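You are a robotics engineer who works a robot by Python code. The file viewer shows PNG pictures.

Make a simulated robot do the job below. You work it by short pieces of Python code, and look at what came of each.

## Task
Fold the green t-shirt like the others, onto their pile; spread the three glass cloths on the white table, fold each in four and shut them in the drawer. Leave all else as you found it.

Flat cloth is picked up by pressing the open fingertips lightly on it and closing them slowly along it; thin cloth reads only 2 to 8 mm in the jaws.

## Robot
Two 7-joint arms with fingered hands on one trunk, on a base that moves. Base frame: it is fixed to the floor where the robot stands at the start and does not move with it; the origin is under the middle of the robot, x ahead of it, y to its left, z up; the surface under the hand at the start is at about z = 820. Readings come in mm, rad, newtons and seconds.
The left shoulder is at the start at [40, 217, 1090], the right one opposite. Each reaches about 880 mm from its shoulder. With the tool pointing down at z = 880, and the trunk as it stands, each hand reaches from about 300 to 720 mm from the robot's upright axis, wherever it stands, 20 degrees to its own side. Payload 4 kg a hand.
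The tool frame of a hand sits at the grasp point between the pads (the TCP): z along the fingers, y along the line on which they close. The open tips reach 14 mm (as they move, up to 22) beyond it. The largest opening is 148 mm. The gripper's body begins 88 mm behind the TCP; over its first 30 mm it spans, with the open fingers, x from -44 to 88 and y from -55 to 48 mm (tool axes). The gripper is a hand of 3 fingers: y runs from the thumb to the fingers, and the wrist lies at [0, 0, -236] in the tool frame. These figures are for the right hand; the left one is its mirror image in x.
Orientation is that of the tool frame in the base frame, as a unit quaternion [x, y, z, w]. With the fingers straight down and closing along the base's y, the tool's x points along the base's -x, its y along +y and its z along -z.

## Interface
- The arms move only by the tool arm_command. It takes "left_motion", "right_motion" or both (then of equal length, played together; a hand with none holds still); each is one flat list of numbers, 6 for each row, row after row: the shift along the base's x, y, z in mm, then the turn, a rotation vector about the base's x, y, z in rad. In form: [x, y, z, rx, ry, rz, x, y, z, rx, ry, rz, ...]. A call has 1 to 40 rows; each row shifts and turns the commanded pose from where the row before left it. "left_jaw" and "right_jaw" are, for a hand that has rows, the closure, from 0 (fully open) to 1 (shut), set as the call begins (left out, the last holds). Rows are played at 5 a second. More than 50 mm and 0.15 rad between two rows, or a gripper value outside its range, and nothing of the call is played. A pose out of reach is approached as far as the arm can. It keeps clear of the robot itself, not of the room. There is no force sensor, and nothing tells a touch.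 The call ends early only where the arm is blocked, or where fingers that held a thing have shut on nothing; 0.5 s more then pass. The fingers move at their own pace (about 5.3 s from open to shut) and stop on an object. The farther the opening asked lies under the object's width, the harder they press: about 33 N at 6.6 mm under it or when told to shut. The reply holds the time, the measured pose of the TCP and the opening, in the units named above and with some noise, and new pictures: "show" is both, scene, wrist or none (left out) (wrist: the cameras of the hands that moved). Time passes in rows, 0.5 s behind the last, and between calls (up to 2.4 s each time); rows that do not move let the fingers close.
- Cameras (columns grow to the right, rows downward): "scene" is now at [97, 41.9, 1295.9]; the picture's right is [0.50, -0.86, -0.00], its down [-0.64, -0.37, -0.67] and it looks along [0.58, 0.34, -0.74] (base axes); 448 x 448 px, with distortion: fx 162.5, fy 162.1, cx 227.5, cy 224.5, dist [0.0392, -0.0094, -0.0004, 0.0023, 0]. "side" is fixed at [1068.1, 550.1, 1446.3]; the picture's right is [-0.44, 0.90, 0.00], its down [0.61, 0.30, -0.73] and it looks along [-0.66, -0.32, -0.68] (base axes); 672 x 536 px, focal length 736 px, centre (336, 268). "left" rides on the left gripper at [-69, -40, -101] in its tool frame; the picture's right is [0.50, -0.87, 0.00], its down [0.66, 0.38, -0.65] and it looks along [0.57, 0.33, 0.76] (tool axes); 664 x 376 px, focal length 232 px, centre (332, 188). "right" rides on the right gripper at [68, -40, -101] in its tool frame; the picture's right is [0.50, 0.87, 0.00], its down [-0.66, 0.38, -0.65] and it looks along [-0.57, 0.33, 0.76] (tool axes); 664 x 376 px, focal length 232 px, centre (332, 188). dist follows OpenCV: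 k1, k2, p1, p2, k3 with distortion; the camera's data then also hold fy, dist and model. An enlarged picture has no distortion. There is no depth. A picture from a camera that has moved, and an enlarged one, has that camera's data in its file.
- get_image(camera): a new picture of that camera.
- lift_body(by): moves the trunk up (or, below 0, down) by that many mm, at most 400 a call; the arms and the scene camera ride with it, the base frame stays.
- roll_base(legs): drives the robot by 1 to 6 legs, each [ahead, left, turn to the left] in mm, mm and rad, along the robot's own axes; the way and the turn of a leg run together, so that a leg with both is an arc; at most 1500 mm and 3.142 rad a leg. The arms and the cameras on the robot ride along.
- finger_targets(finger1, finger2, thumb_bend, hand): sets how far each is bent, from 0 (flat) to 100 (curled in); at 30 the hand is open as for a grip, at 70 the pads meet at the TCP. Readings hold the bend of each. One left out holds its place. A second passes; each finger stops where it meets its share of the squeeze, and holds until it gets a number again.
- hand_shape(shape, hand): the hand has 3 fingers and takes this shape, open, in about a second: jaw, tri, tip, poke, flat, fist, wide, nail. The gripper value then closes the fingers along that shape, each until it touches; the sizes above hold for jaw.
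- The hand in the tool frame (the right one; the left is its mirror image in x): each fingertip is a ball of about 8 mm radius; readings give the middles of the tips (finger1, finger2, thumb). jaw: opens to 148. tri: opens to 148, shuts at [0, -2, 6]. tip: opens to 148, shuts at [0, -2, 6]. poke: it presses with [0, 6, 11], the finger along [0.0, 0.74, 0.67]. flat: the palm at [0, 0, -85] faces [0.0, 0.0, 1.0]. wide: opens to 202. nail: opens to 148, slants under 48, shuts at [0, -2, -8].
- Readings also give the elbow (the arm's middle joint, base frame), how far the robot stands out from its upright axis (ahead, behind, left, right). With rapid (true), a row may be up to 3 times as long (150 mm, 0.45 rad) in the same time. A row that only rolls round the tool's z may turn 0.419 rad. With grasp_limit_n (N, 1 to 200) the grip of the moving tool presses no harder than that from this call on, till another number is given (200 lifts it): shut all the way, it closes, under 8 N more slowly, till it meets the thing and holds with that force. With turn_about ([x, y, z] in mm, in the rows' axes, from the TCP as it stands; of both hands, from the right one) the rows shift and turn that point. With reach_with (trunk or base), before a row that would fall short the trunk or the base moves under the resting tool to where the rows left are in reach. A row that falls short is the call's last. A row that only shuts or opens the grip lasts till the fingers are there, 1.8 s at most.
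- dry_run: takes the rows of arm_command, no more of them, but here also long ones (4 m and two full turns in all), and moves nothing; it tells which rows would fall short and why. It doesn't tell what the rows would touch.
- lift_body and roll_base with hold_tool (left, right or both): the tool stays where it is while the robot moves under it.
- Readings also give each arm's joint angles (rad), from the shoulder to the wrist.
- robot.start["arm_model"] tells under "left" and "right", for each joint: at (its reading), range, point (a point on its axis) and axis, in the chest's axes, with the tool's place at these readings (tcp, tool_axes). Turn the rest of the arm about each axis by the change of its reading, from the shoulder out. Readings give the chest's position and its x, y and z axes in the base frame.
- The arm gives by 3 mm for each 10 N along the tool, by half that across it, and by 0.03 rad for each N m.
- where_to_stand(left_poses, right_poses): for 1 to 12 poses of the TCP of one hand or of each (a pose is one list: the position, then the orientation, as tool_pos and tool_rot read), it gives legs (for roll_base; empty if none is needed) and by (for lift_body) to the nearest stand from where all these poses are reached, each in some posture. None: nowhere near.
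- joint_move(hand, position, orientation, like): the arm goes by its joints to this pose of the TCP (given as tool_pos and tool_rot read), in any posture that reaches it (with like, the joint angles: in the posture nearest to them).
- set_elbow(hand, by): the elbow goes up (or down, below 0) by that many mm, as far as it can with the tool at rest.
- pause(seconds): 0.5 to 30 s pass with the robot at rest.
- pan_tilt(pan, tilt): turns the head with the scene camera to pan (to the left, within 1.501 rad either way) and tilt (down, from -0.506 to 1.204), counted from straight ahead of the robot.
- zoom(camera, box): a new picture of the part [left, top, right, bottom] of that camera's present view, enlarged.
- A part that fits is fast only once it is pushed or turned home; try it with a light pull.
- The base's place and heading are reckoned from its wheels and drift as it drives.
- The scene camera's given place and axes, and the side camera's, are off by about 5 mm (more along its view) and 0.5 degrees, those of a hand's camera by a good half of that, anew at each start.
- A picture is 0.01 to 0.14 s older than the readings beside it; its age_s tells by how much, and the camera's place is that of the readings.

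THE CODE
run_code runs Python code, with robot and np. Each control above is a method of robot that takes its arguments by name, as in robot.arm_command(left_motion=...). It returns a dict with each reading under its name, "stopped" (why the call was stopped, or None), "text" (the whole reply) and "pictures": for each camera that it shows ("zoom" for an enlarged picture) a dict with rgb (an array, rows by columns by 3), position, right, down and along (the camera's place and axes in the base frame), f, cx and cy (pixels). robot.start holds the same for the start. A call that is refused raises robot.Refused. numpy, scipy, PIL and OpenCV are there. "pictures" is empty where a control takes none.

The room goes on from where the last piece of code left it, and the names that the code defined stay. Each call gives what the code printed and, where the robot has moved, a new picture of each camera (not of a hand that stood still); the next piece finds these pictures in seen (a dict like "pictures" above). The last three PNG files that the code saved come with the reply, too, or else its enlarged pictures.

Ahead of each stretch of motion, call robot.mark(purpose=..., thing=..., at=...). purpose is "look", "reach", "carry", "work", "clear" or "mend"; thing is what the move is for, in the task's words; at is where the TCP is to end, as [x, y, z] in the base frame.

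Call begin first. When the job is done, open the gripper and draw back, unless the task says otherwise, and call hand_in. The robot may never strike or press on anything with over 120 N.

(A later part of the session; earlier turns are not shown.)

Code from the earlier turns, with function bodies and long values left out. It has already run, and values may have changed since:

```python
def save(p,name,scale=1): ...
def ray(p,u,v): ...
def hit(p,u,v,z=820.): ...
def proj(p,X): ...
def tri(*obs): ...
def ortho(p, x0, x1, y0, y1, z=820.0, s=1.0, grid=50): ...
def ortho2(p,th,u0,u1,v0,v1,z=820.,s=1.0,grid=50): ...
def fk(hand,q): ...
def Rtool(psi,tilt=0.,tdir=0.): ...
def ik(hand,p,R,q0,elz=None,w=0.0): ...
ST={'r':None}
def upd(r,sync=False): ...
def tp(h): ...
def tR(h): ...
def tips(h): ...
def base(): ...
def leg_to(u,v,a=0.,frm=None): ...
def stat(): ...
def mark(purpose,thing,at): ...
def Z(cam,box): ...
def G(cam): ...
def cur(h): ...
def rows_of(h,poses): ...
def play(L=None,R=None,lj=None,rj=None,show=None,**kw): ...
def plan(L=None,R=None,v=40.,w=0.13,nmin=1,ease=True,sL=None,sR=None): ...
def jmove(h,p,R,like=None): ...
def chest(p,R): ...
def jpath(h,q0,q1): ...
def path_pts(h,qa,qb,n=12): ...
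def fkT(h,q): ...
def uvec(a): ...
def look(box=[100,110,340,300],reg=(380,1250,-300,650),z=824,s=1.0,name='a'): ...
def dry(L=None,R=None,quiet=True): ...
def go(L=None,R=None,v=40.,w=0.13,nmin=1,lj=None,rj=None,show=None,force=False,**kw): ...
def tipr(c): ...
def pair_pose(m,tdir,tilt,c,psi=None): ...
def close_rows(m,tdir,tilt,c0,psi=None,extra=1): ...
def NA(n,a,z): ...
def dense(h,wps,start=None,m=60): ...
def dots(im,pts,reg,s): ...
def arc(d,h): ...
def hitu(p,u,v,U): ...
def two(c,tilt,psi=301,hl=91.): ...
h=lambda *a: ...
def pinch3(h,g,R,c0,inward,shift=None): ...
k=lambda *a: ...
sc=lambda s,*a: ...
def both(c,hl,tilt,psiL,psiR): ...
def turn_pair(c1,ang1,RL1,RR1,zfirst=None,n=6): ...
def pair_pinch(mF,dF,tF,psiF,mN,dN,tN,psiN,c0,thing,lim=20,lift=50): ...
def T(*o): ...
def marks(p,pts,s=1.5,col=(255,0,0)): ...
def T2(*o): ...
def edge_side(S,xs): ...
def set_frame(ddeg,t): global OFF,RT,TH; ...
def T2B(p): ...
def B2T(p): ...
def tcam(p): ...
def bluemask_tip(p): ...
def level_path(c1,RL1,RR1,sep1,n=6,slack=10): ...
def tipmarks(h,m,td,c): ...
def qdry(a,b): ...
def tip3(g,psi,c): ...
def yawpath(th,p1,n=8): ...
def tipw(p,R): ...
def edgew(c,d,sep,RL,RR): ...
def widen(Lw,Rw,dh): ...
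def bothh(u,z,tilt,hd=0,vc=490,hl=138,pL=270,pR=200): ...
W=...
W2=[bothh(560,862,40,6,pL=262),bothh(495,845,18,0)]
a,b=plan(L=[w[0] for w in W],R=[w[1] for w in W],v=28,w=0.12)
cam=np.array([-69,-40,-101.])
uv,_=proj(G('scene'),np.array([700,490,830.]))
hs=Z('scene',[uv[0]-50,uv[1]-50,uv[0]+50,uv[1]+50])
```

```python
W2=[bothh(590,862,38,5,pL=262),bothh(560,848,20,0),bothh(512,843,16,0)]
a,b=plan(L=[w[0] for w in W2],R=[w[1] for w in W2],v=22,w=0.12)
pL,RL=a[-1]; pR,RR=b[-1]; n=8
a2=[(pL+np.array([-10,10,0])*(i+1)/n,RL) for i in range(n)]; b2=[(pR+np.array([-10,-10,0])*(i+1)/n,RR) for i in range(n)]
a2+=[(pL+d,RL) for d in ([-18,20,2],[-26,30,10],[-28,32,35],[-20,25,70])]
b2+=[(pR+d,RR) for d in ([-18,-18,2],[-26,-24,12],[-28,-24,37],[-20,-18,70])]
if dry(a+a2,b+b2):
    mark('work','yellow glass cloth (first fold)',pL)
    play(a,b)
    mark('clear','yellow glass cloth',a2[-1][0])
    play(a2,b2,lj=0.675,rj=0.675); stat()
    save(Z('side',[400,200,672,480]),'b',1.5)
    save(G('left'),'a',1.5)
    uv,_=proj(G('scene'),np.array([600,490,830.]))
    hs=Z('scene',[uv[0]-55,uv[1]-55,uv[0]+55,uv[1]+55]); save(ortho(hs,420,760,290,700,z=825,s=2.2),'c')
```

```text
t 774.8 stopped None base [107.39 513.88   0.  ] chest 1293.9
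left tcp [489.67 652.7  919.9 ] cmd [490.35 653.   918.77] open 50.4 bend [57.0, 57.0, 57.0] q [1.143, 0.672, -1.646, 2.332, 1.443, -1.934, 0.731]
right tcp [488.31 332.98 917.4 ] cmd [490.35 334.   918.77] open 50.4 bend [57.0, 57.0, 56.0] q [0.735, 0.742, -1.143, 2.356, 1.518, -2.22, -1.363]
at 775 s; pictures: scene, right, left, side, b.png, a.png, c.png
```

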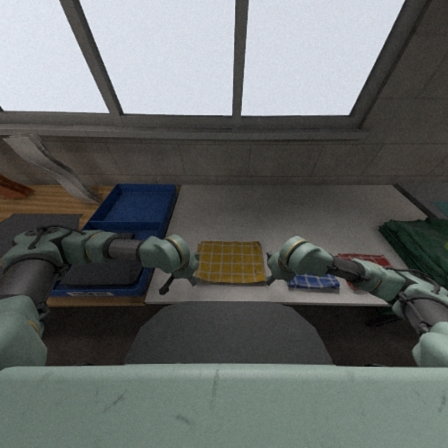

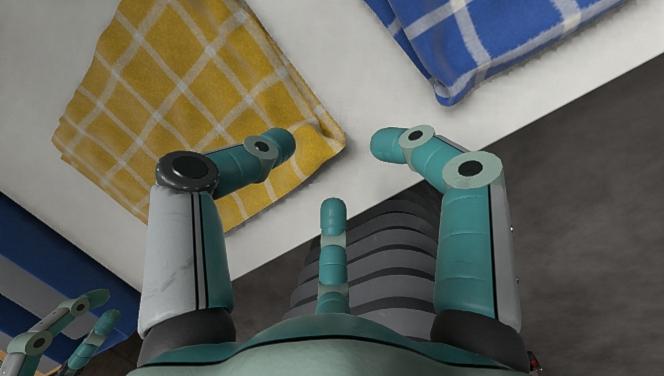

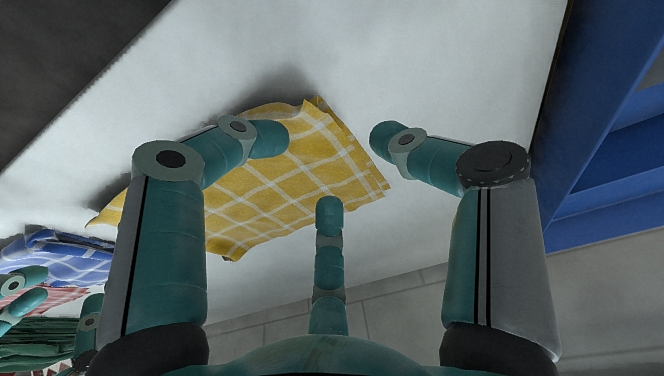

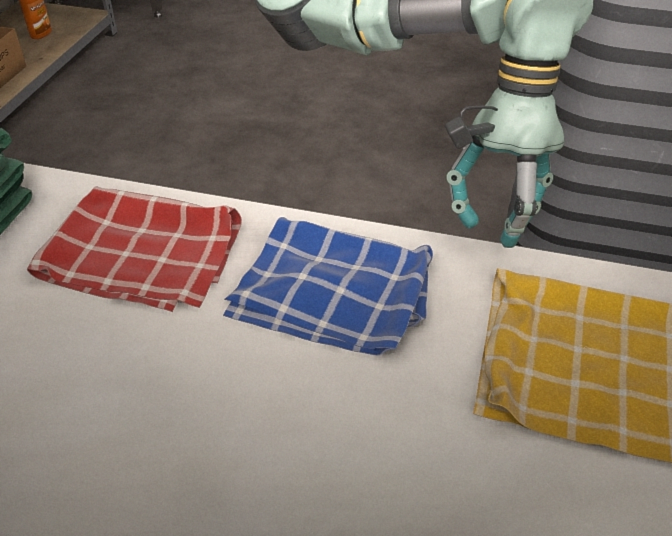

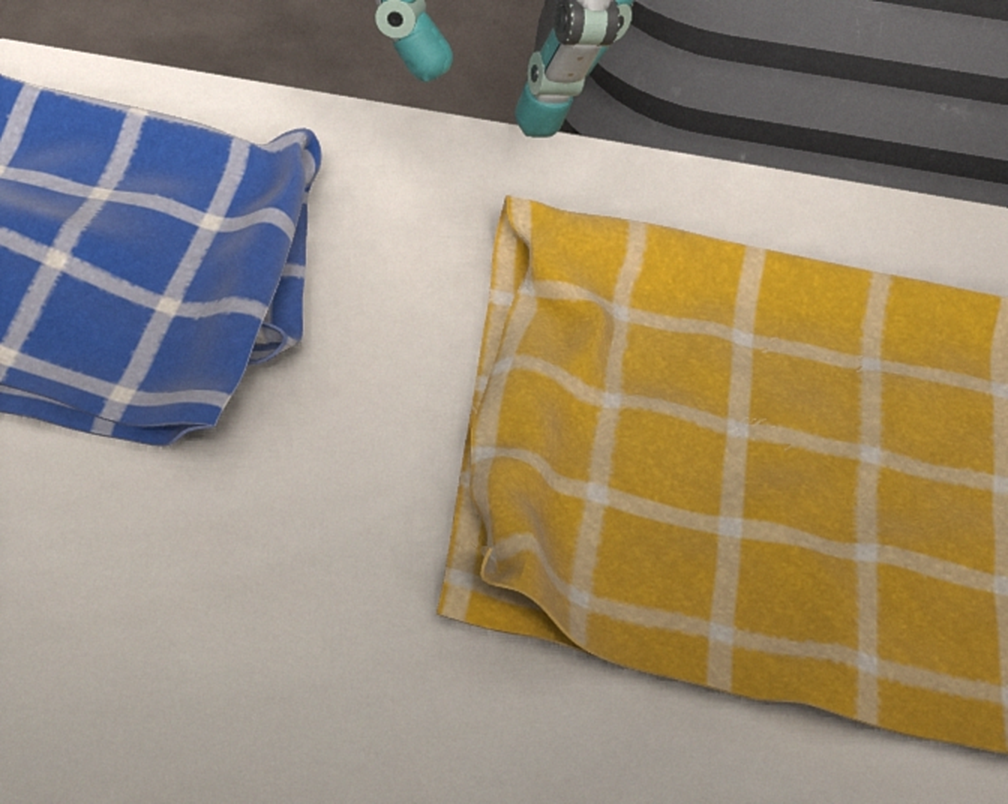

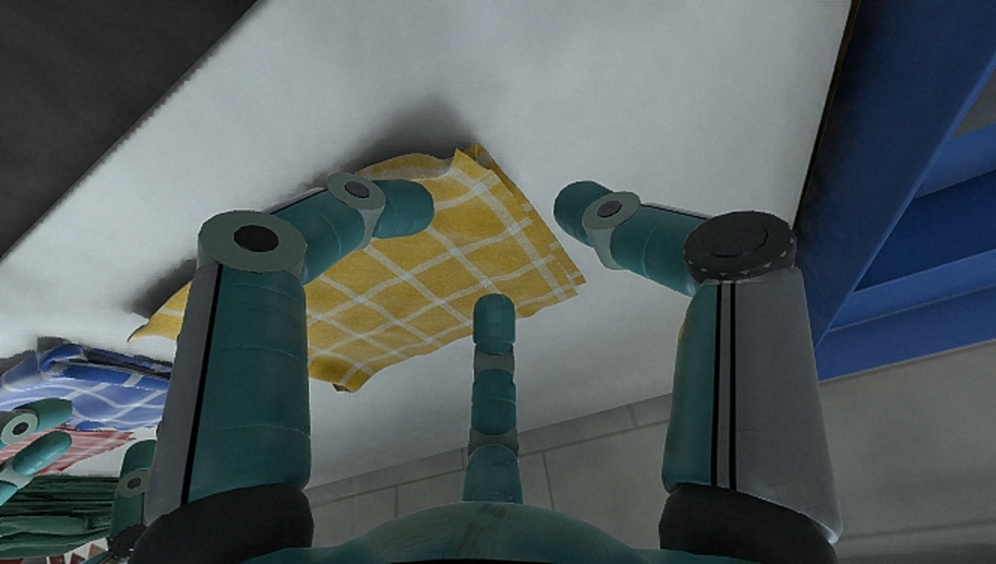

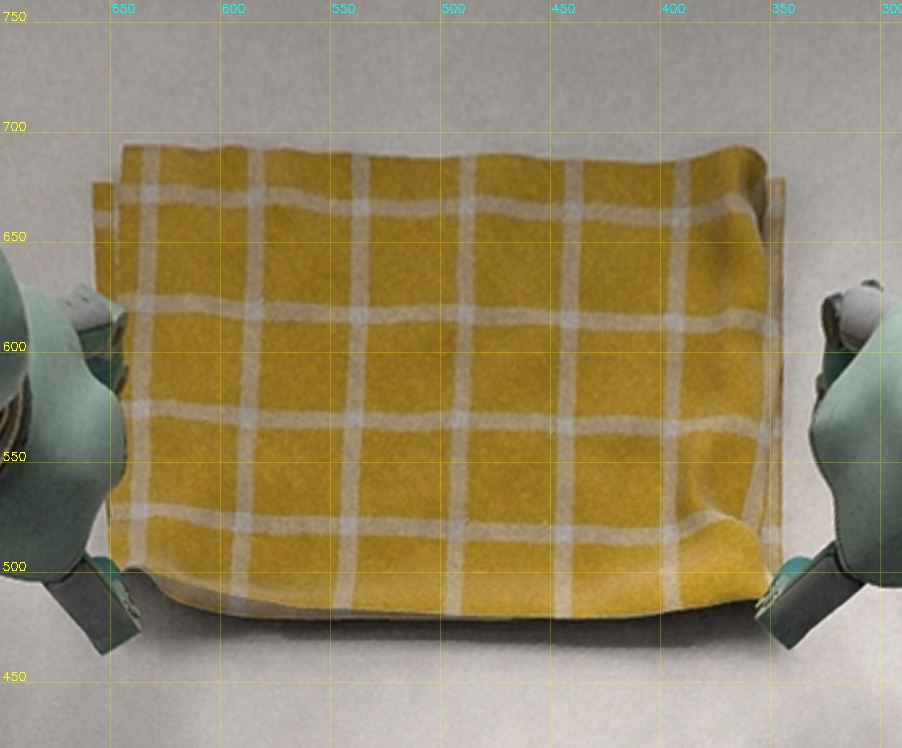

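```python
mF=np.array([644,491,829.5]); mN=np.array([492,491,829.5])
gF=pair_pose(mF,0,2,0.675,179); gN=pair_pose(mN,180,0.5,0.675,119)
a,b=plan(L=[([590,600,930],Rtool(225,8,0)),(gF[0]+[0,0,55],gF[1])],R=[([478,400,925],Rtool(160,6,0)),(gN[0]+[0,0,55],gN[1])],v=36)
if dry(a,b):
    mark('reach','yellow glass cloth (second fold)',gF[0])
    play(a,b); stat()
    pl=G('left'); pr=G('right')
    save(marks(pl,tipmarks('left',mF,0,0.675)),'a'); save(marks(pr,tipmarks('right',mN,180,0.675)),'b')
```

```text
t 778.1 stopped None base [107.39 513.88   0.  ] chest 1293.7
left tcp [659.13 490.61 892.4 ] cmd [659.81 491.   891.06] open 50.4 bend [57.0, 57.0, 57.0] q [1.194, 0.056, -1.454, 1.14, 1.71, -1.792, -1.527]
right tcp [474.67 490.41 889.2 ] cmd [476.03 491.   890.64] open 50.4 bend [57.0, 57.0, 56.0] q [0.958, 0.304, -1.405, 1.965, 1.78, -2.176, 0.246]
at 778 s; pictures: scene, right, left, side, a.png, b.png
```

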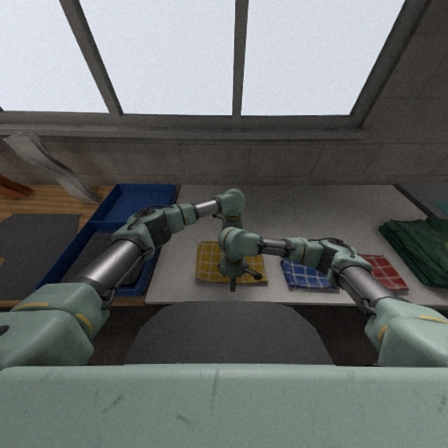

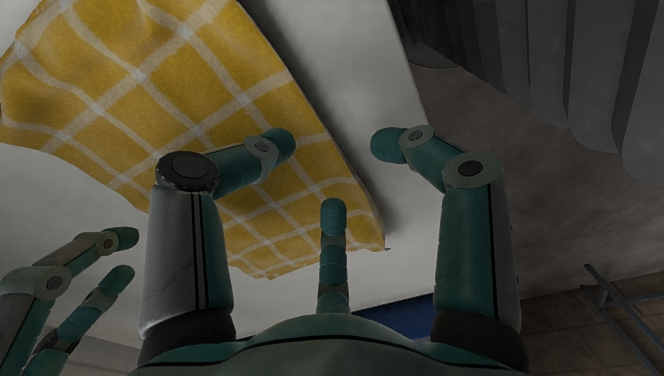

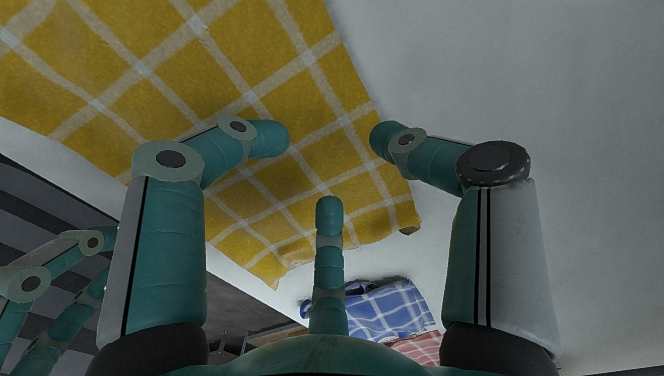

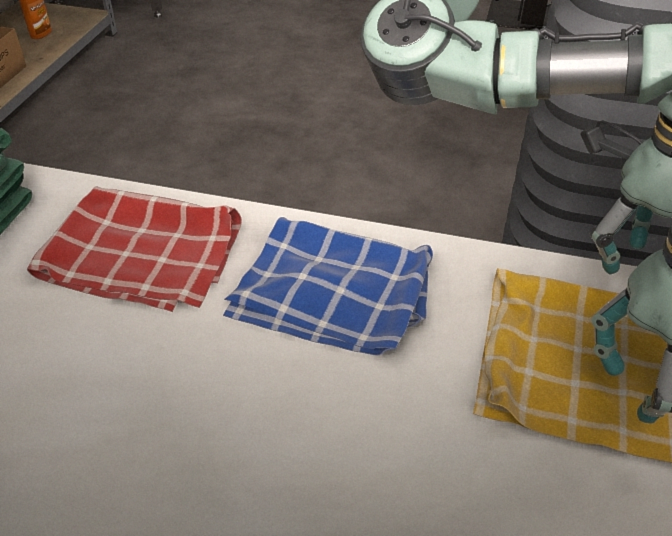

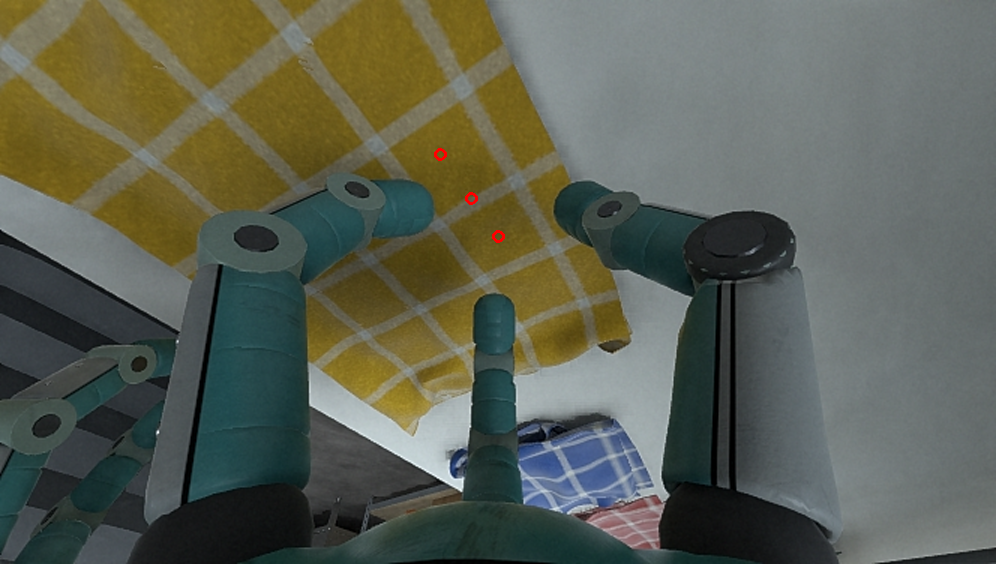

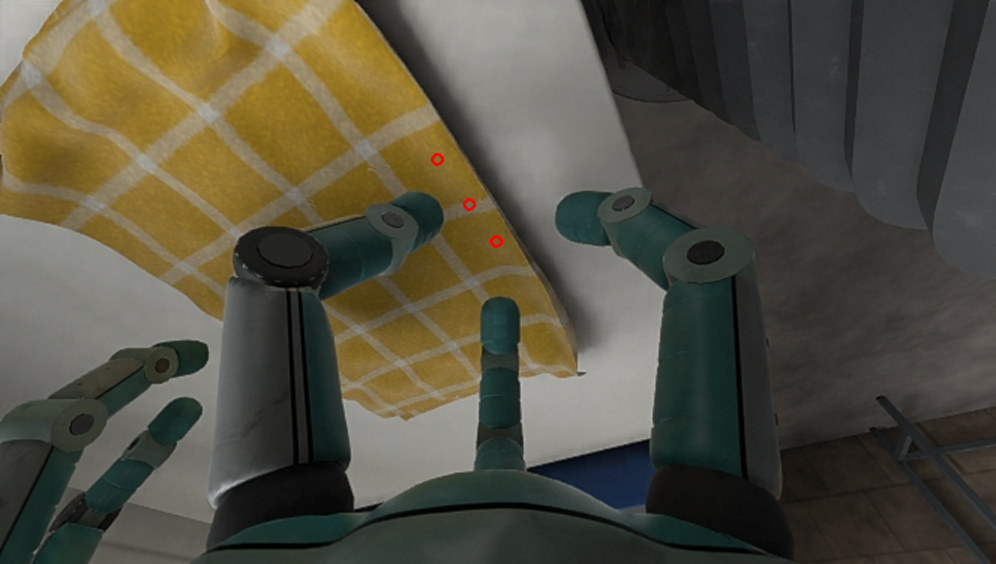

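```python
mF=np.array([644,490,827.4]); mN=np.array([494,492,829.0])
pair_pinch(mF,0,2,179,mN,180,0.5,119,0.675,'yellow glass cloth',lim=22,lift=45)
save(Z('left',[170,40,500,280]),'a',1.5); save(Z('right',[170,40,500,280]),'b',1.5); save(Z('side',[430,220,672,480]),'c',1.5)
```

```text
[[647.51 512.52 831.01]
 [646.56 467.93 830.59]
 [686.21 489.77 832.16]] [[459.06 491.28 833.02]
 [485.57 506.56 831.81]
 [486.68 473.   830.24]]
!! stopped: stopped in row 5 (left hand): the held thing left the tool; the commanded pose is now the measured one []
clock: 781.5
left_tool_pos: [543.9, 601.0, 838.3]
left_tool_rot: [0.757, -0.653, 0.009, -0.016]
left_opening: 0.0
left_shape: jaw
left_bend: [68.0, 68.0, 70.0]
left_fingertips: [[-8.0, 5.4, 8.7], [8.2, 5.0, 8.4], [-0.2, -3.8, 6.9]]
left_joint angles: [1.103, 0.024, -1.459, 1.037, 1.587, -1.679, -1.627]
left_elbow: [331.0, 785.0, 1132.0]
right_tool_pos: [373.4, 573.5, 834.0]
right_tool_rot: [-0.331
t 781.5 stopped stopped in row 5 (left hand): the held thing left the tool; the commanded pose is now the measured one base [107.39 513.88   0.  ] chest 1293.7
left tcp [654.18 489.53 838.3 ] cmd [654.18 489.53 838.3 ] open 0.0 bend [68.0, 68.0, 70.0] q [1.103, 0.024, -1.459, 1.037, 1.587, -1.679, -1.627]
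right tcp [481.48 491.08 834.  ] cmd [481.48 491.08 834.  ] open 10.6 bend [72.0, 72.0, 68.0] q [0.82, 0.288, -1.363, 1.833, 1.588, -2.101, 0.059]
!! stopped: stopped in row 4 (right hand): the held thing left the tool; the commanded pose is now the measured one []
clock: 782.8
left_tool_pos: [544.1, 601.4, 881.5]
left_tool_rot: [0.757, -0.653, 0.009, -0.016]
left_opening: 0.0
left_shape: jaw
left_bend: [69.0, 69.0, 70.0]
left_fingertips: [[-7.6, 4.0, 8.8], [6.6, 4.2, 6.8], [0.0, -6.8, 8.0]]
left_joint angles: [1.168, 0.058, -1.449, 1.147, 1.679, -1.78, -1.525]
left_elbow: [340.0, 799.0, 1154.0]
right_tool_pos: [373.5, 573.6, 878.9]
right_tool_rot: [-0.331, 
t 782.8 stopped stopped in row 4 (right hand): the held thing left the tool; the commanded pose is now the measured one base [107.39 513.88   0.  ] chest 1293.7
left tcp [654.44 489.89 881.5 ] cmd [654.44 489.89 881.5 ] open 0.0 bend [69.0, 69.0, 70.0] q [1.168, 0.058, -1.449, 1.147, 1.679, -1.78, -1.525]
right tcp [481.6  491.16 878.9 ] cmd [481.6  491.16 878.9 ] open 0.0 bend [70.0, 69.0, 70.0] q [0.939, 0.3, -1.396, 1.925, 1.742, -2.152, 0.192]
at 783 s; pictures: scene, right, left, side, a.png, b.png, c.png
```

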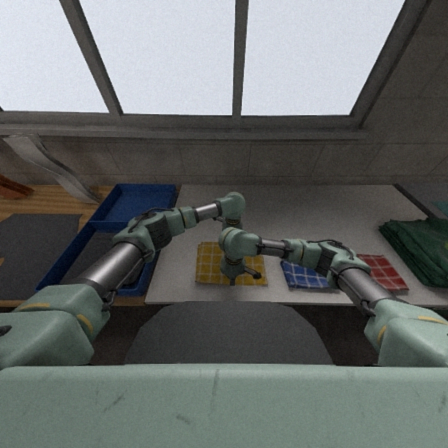

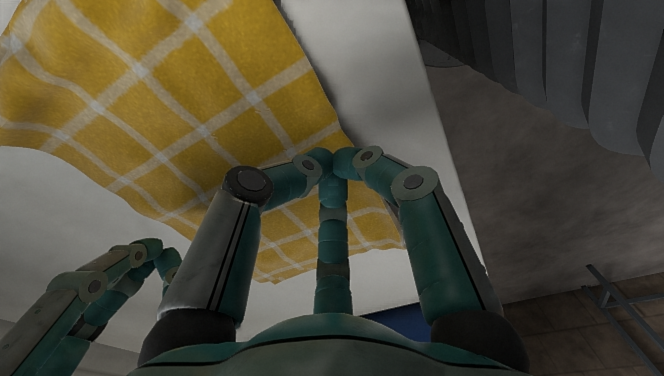

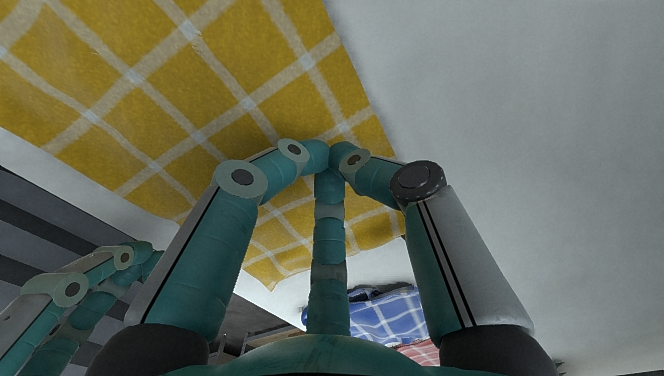

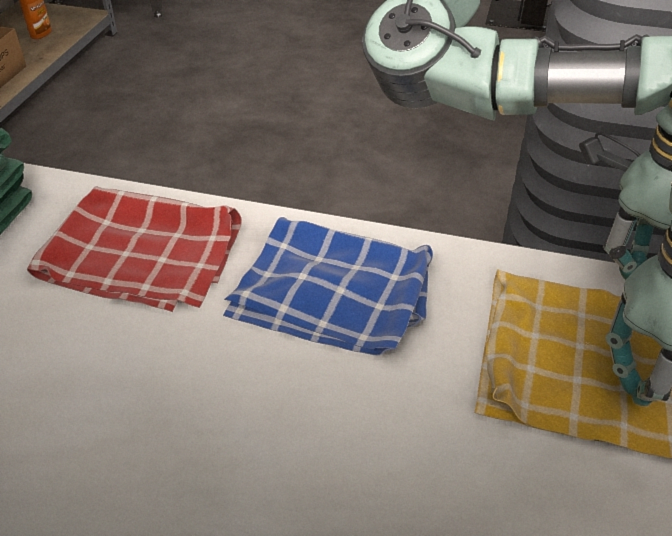

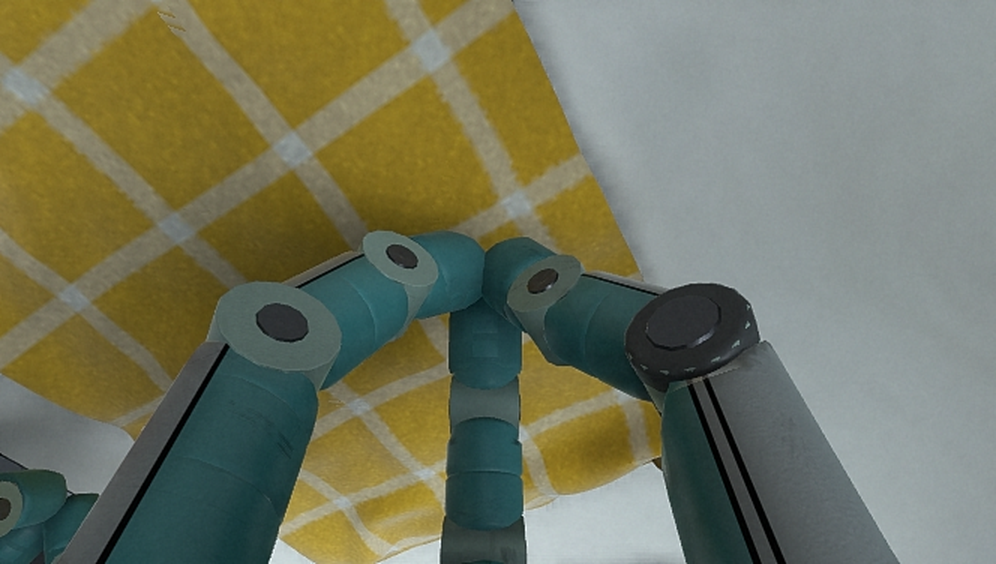

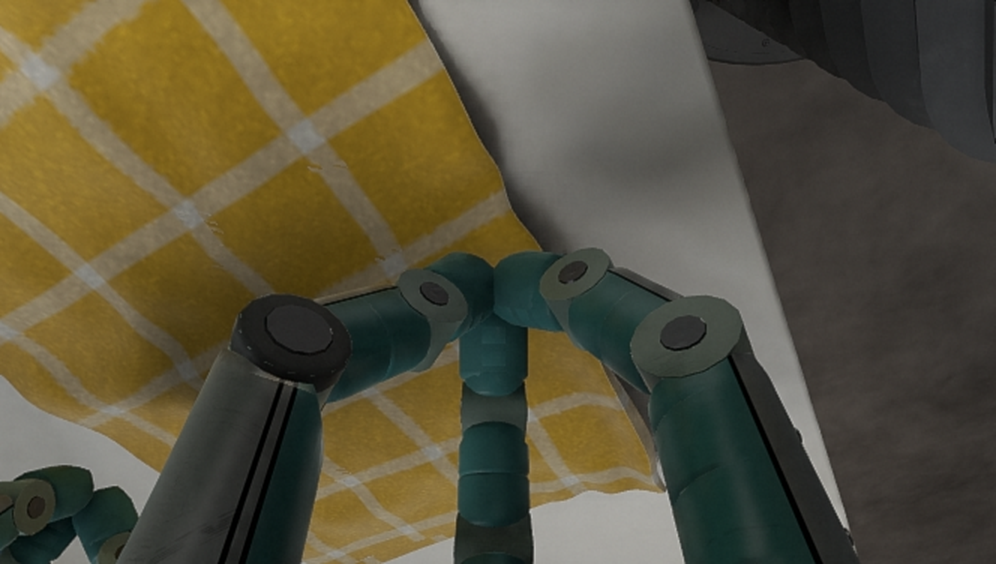

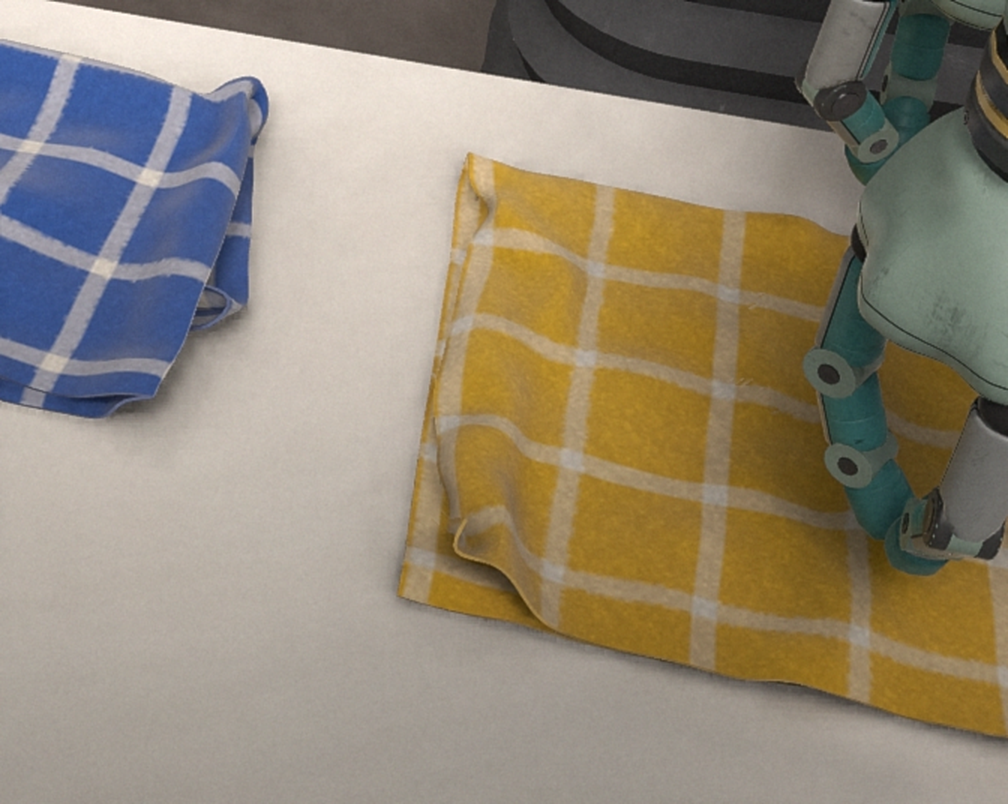

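```python
mF=np.array([644,490,829.0]); mN=np.array([496,492,831.0]); c0=0.66
gF=pair_pose(mF,0,2,c0,179); gN=pair_pose(mN,180,0.5,c0,119)
mark('mend','yellow glass cloth (second fold)',gF[0])
a,b=plan(L=[(gF[0]+[0,0,28],gF[1])],R=[(gN[0]+[0,0,28],gN[1])],v=5,nmin=9)
a+=[(gF[0]+[0,0,z],gF[1]) for z in (20,12,7)]; b+=[(gN[0]+[0,0,z],gN[1]) for z in (20,12,7)]
play(a,b,lj=c0,rj=c0); stat(); print(tips('left'),tips('right'))
play([(gF[0]+[0,0,z],gF[1]) for z in (4.5,2.5)],[(gN[0]+[0,0,z],gN[1]) for z in (4.5,2.5)]); stat(); print(tips('left'),tips('right'))
save(Z('left',[200,60,470,240]),'a',1.5); save(Z('right',[200,60,470,240]),'b',1.5)
```

```text
t 786.4 stopped None base [107.39 513.88   0.  ] chest 1293.7
left tcp [660.33 489.9  842.8 ] cmd [660.36 490.   842.57] open 49.8 bend [57.0, 56.0, 57.0] q [1.108, 0.019, -1.44, 1.014, 1.593, -1.684, -1.649]
right tcp [479.47 492.34 844.2 ] cmd [479.47 492.   844.14] open 50.5 bend [57.0, 57.0, 57.0] q [0.859, 0.291, -1.391, 1.861, 1.623, -2.1, 0.099]
[[645.33 518.13 836.97]
 [643.11 461.07 836.52]
 [694.03 489.27 837.44]] [[446.45 493.08 839.3 ]
 [496.69 521.02 837.28]
 [495.26 463.53 837.93]]
t 787.2 stopped None base [107.39 513.88   0.  ] chest 1293.7
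left tcp [660.36 490.1  838.2 ] cmd [660.36 490.   838.07] open 49.8 bend [57.0, 56.0, 57.0] q [1.101, 0.016, -1.44, 1.002, 1.583, -1.674, -1.66]
right tcp [479.73 492.09 840.5 ] cmd [479.47 492.   839.64] open 50.5 bend [57.0, 57.0, 57.0] q [0.85, 0.291, -1.389, 1.854, 1.609, -2.093, 0.087]
[[645.36 518.33 832.37]
 [643.14 461.27 831.92]
 [694.06 489.47 832.84]] [[446.71 492.83 835.6 ]
 [496.95 520.78 833.58]
 [495.52 463.28 834.23]]
at 787 s; pictures: scene, right, left, side, a.png, b.png
```

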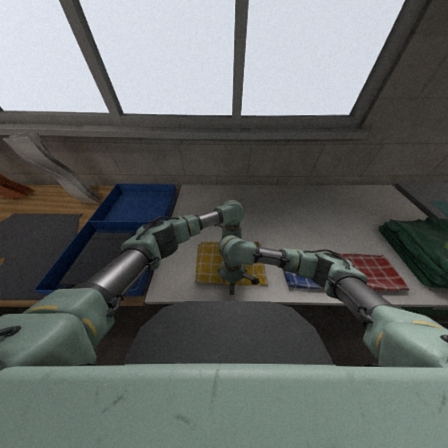

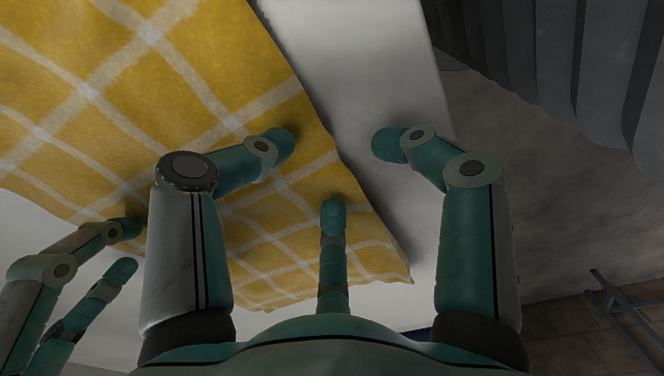

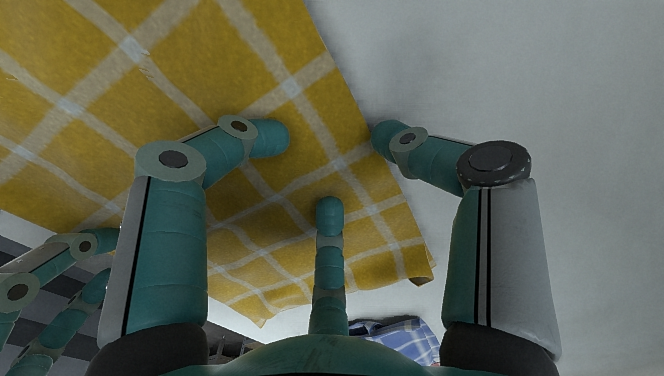

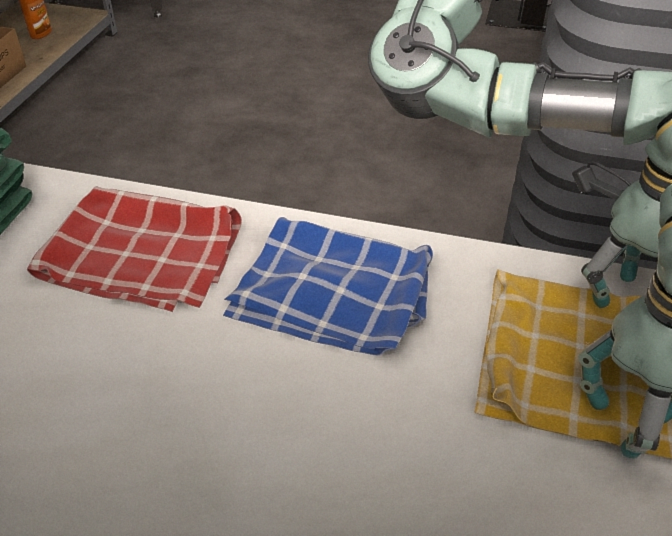

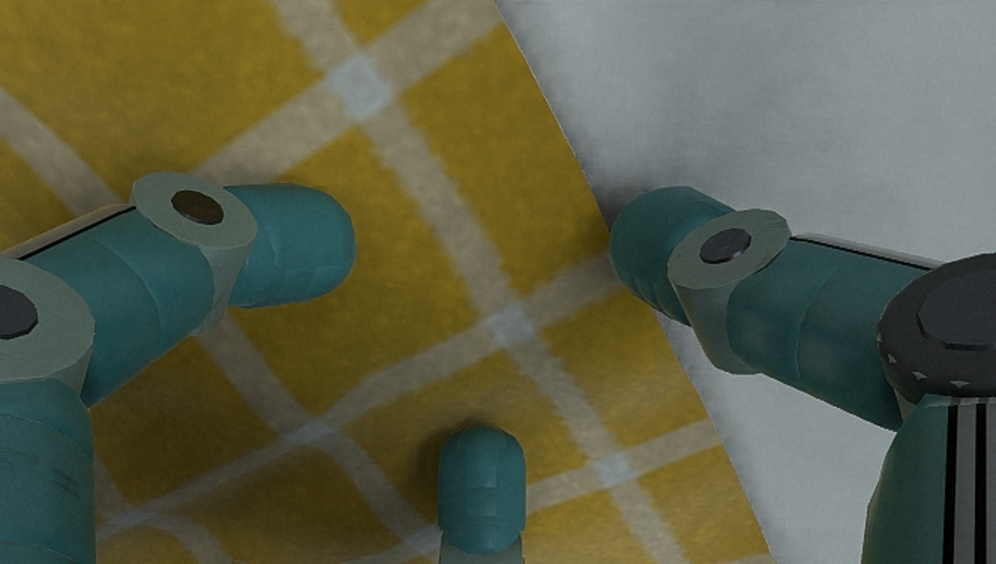

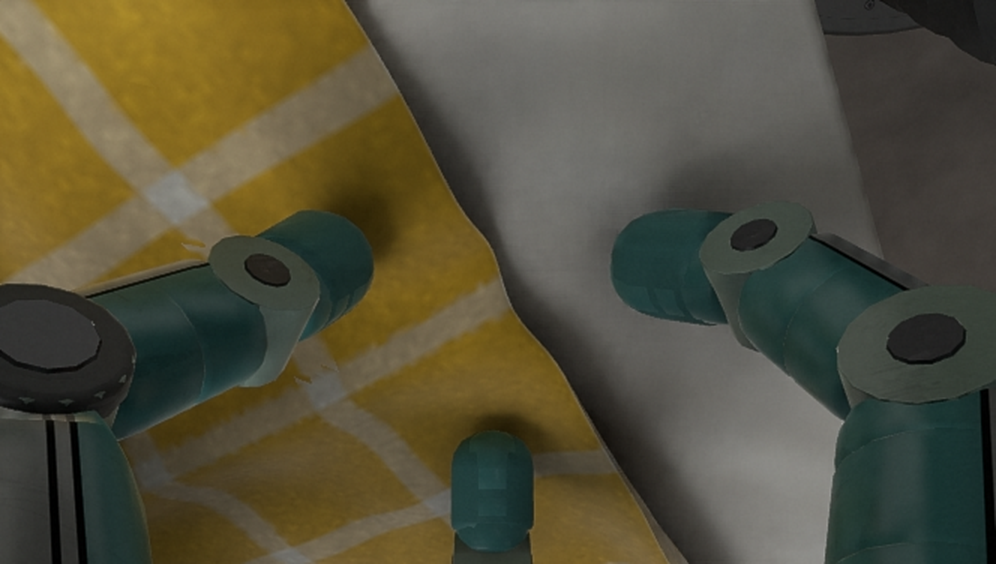

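```python
mF=np.array([644,490,829.3]); mN=np.array([496,492,830.3])
gF=pair_pose(mF,0,2,c0,179); gN=pair_pose(mN,180,0.5,c0,119)
play([(gF[0]+[0,0,z],gF[1]) for z in (1,0)],[(gN[0]+[0,0,z],gN[1]) for z in (1.5,0)]); stat(); print(tips('left'),tips('right'))
```

```text
t 788.3 stopped None base [107.39 513.88   0.  ] chest 1293.7
left tcp [659.88 489.67 837.  ] cmd [660.36 490.   835.87] open 49.8 bend [57.0, 57.0, 57.0] q [1.1, 0.012, -1.44, 0.998, 1.58, -1.67, -1.663]
right tcp [479.45 492.24 836.8 ] cmd [479.47 492.   836.44] open 50.7 bend [57.0, 57.0, 56.0] q [0.841, 0.29, -1.388, 1.845, 1.597, -2.086, 0.077]
[[646.01 518.48 830.61]
 [644.41 461.6  829.78]
 [693.58 489.05 831.64]] [[446.43 493.03 831.88]
 [496.73 520.88 829.83]
 [495.19 463.39 830.59]]
at 788 s; pictures: scene, right, side
```

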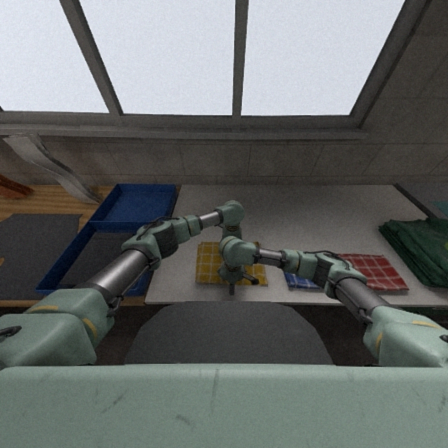

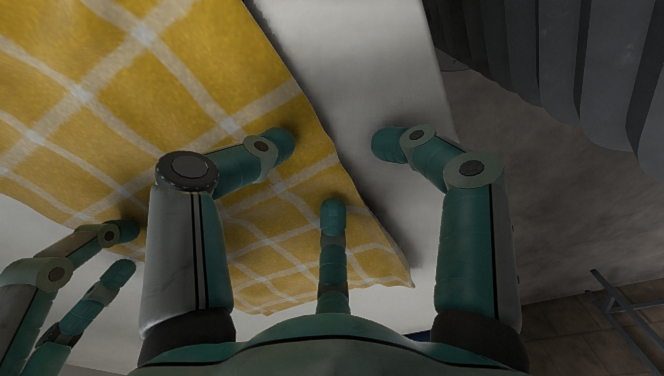

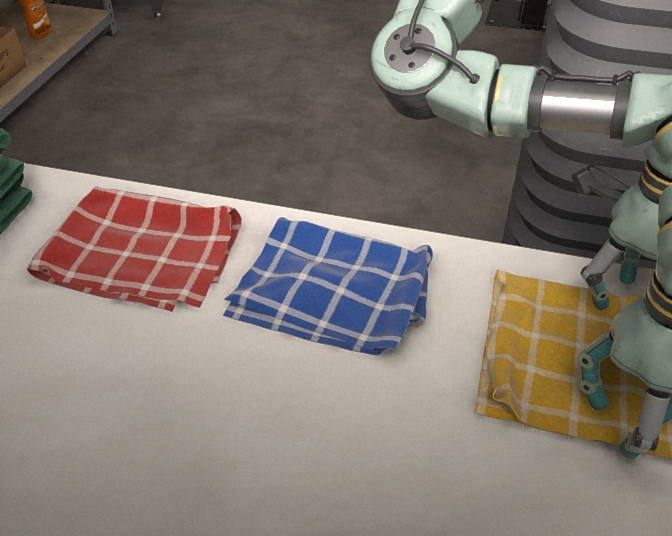

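```python
mF=np.array([644,490,828.5]); mN=np.array([496,492,828.6])
ca=close_rows(mF,0,2,c0,179,extra=2); cb=close_rows(mN,180,0.5,c0,119,extra=2)
mark('work','yellow glass cloth (pinch)',ca[-1][0])
play(ca,cb,lj=1,rj=1,grasp_limit_n=22); stat(); print(tips('left'),tips('right'))
save(Z('left',[200,60,470,240]),'a',1.5); save(Z('right',[200,60,470,240]),'b',1.5); save(Z('side',[430,220,672,480]),'c',1.5)
```

```text
t 791.2 stopped None base [107.39 513.88   0.  ] chest 1293.7
left tcp [648.54 489.78 837.6 ] cmd [647.79 490.   834.64] open 0.0 bend [69.0, 69.0, 70.0] q [1.093, 0.038, -1.45, 1.073, 1.58, -1.686, -1.606]
right tcp [491.45 492.42 837.1 ] cmd [492.05 492.   834.63] open 0.3 bend [69.0, 69.0, 70.0] q [0.85, 0.284, -1.374, 1.806, 1.593, -2.07, 0.031]
[[643.98 498.58 830.72]
 [642.86 480.9  831.69]
 [656.   489.92 830.77]] [[482.06 493.46 830.46]
 [495.95 502.65 830.55]
 [495.89 485.23 830.82]]
at 792 s; pictures: scene, right, left, side, a.png, b.png, c.png
```

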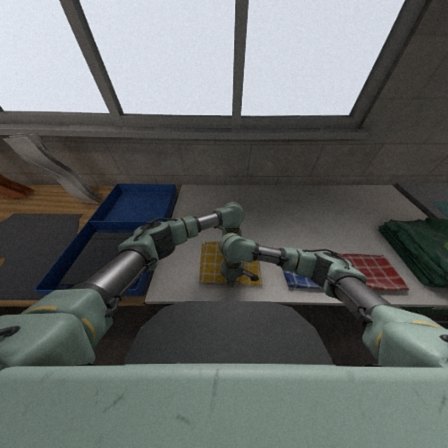

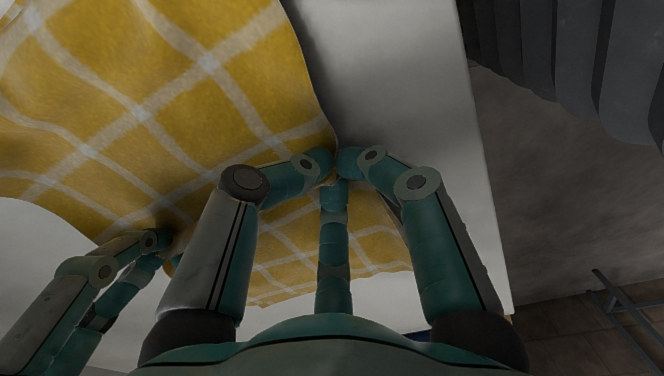

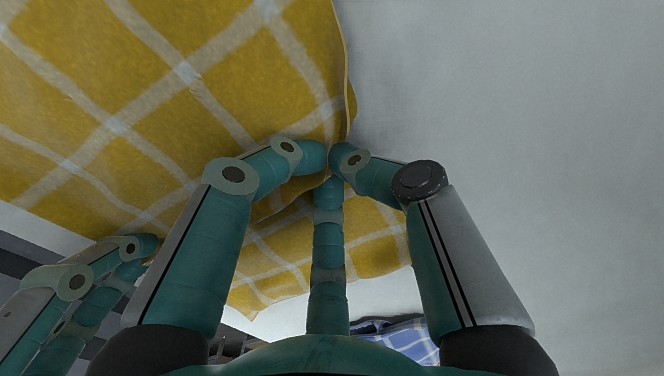

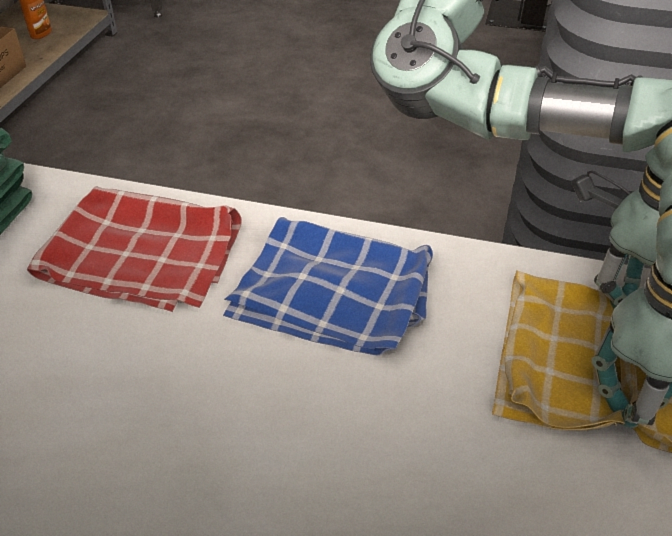

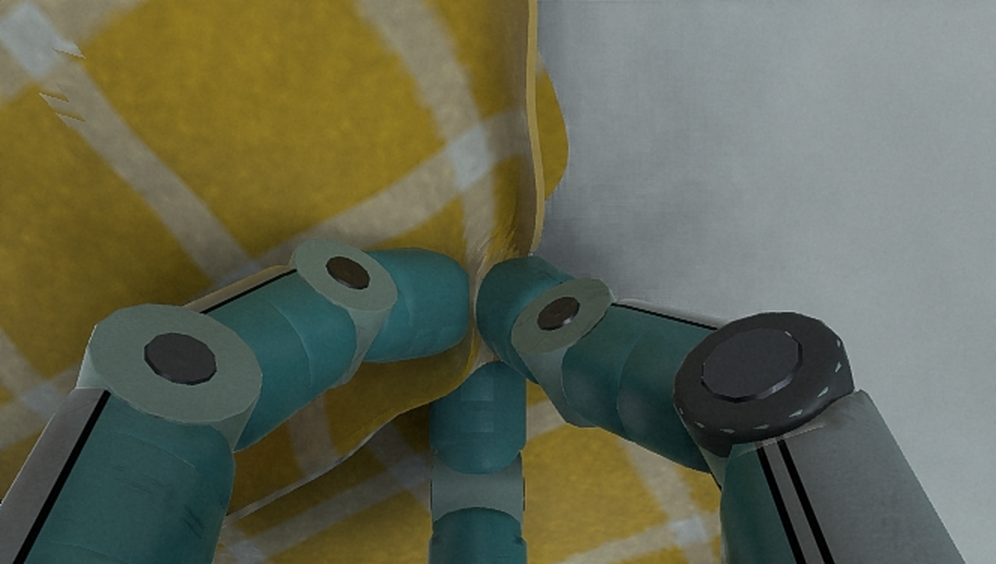

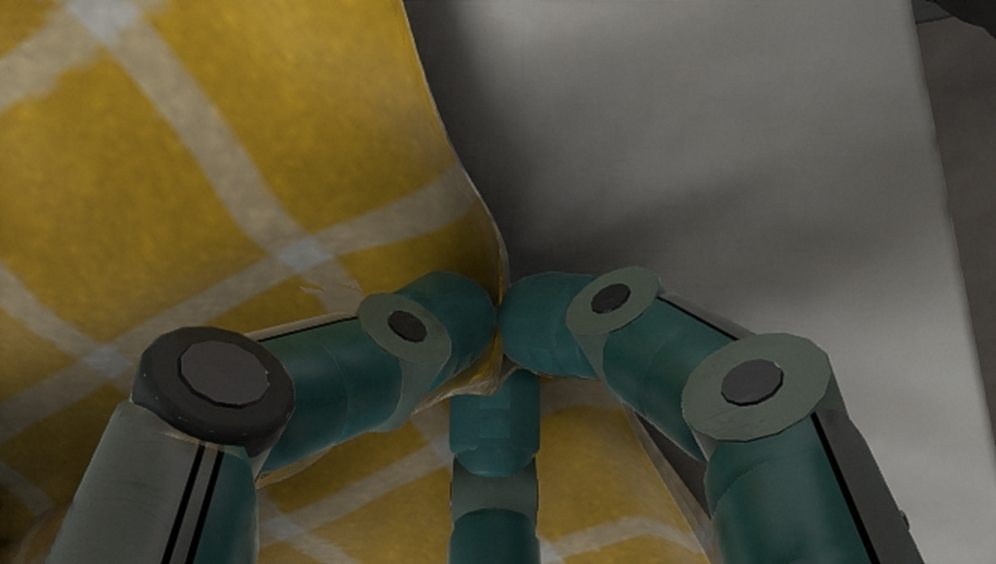

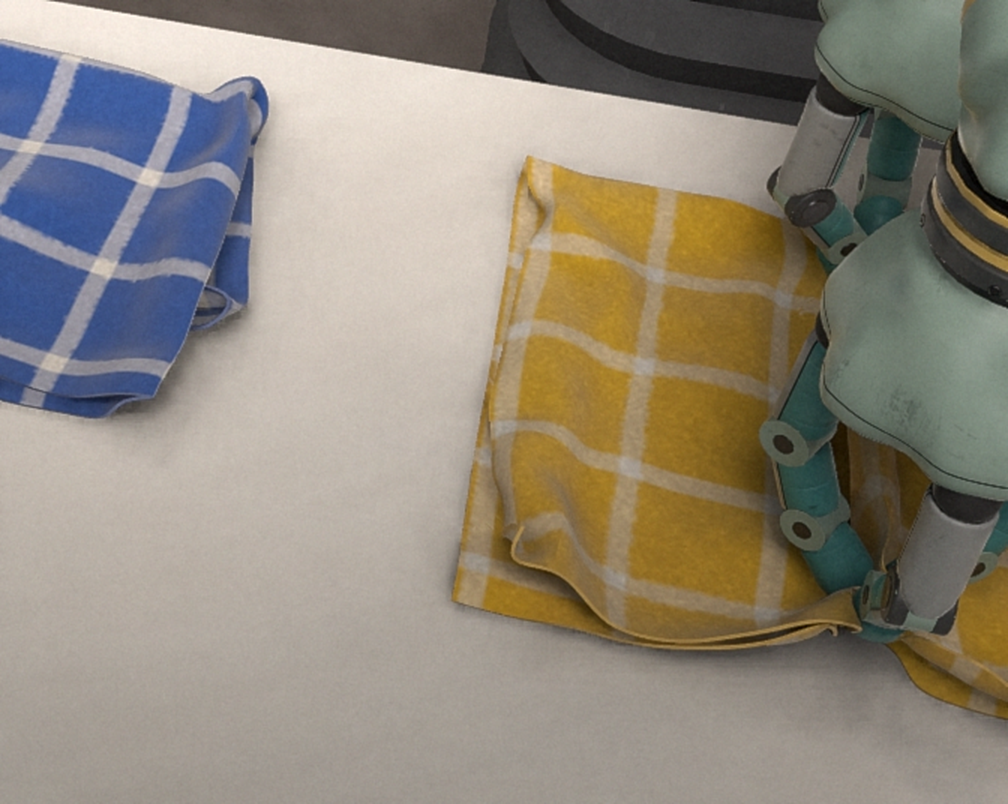

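```python
pL,RL=cur('left'); pR,RR=cur('right')
mark('work','yellow glass cloth (second fold)',pL+[0,0,170])
go(L=[(pL+[3,0,62],RL)],R=[(pR+[-3,0,62],RR)],v=16); stat()
save(Z('left',[170,40,500,280]),'a',1.5); save(Z('right',[170,40,500,280]),'b',1.5); save(Z('side',[430,220,672,480]),'c',1.5)
```

```text
t 793.4 stopped None base [107.39 513.88   0.  ] chest 1293.6
left tcp [650.53 490.15 897.  ] cmd [650.79 490.   896.64] open 0.0 bend [69.0, 69.0, 70.0] q [1.189, 0.077, -1.442, 1.201, 1.716, -1.817, -1.482]
right tcp [488.21 491.86 896.9 ] cmd [489.05 492.   896.63] open 0.1 bend [69.0, 69.0, 70.0] q [0.99, 0.298, -1.396, 1.932, 1.799, -2.162, 0.215]
at 794 s; pictures: scene, right, left, side, a.png, b.png, c.png
```

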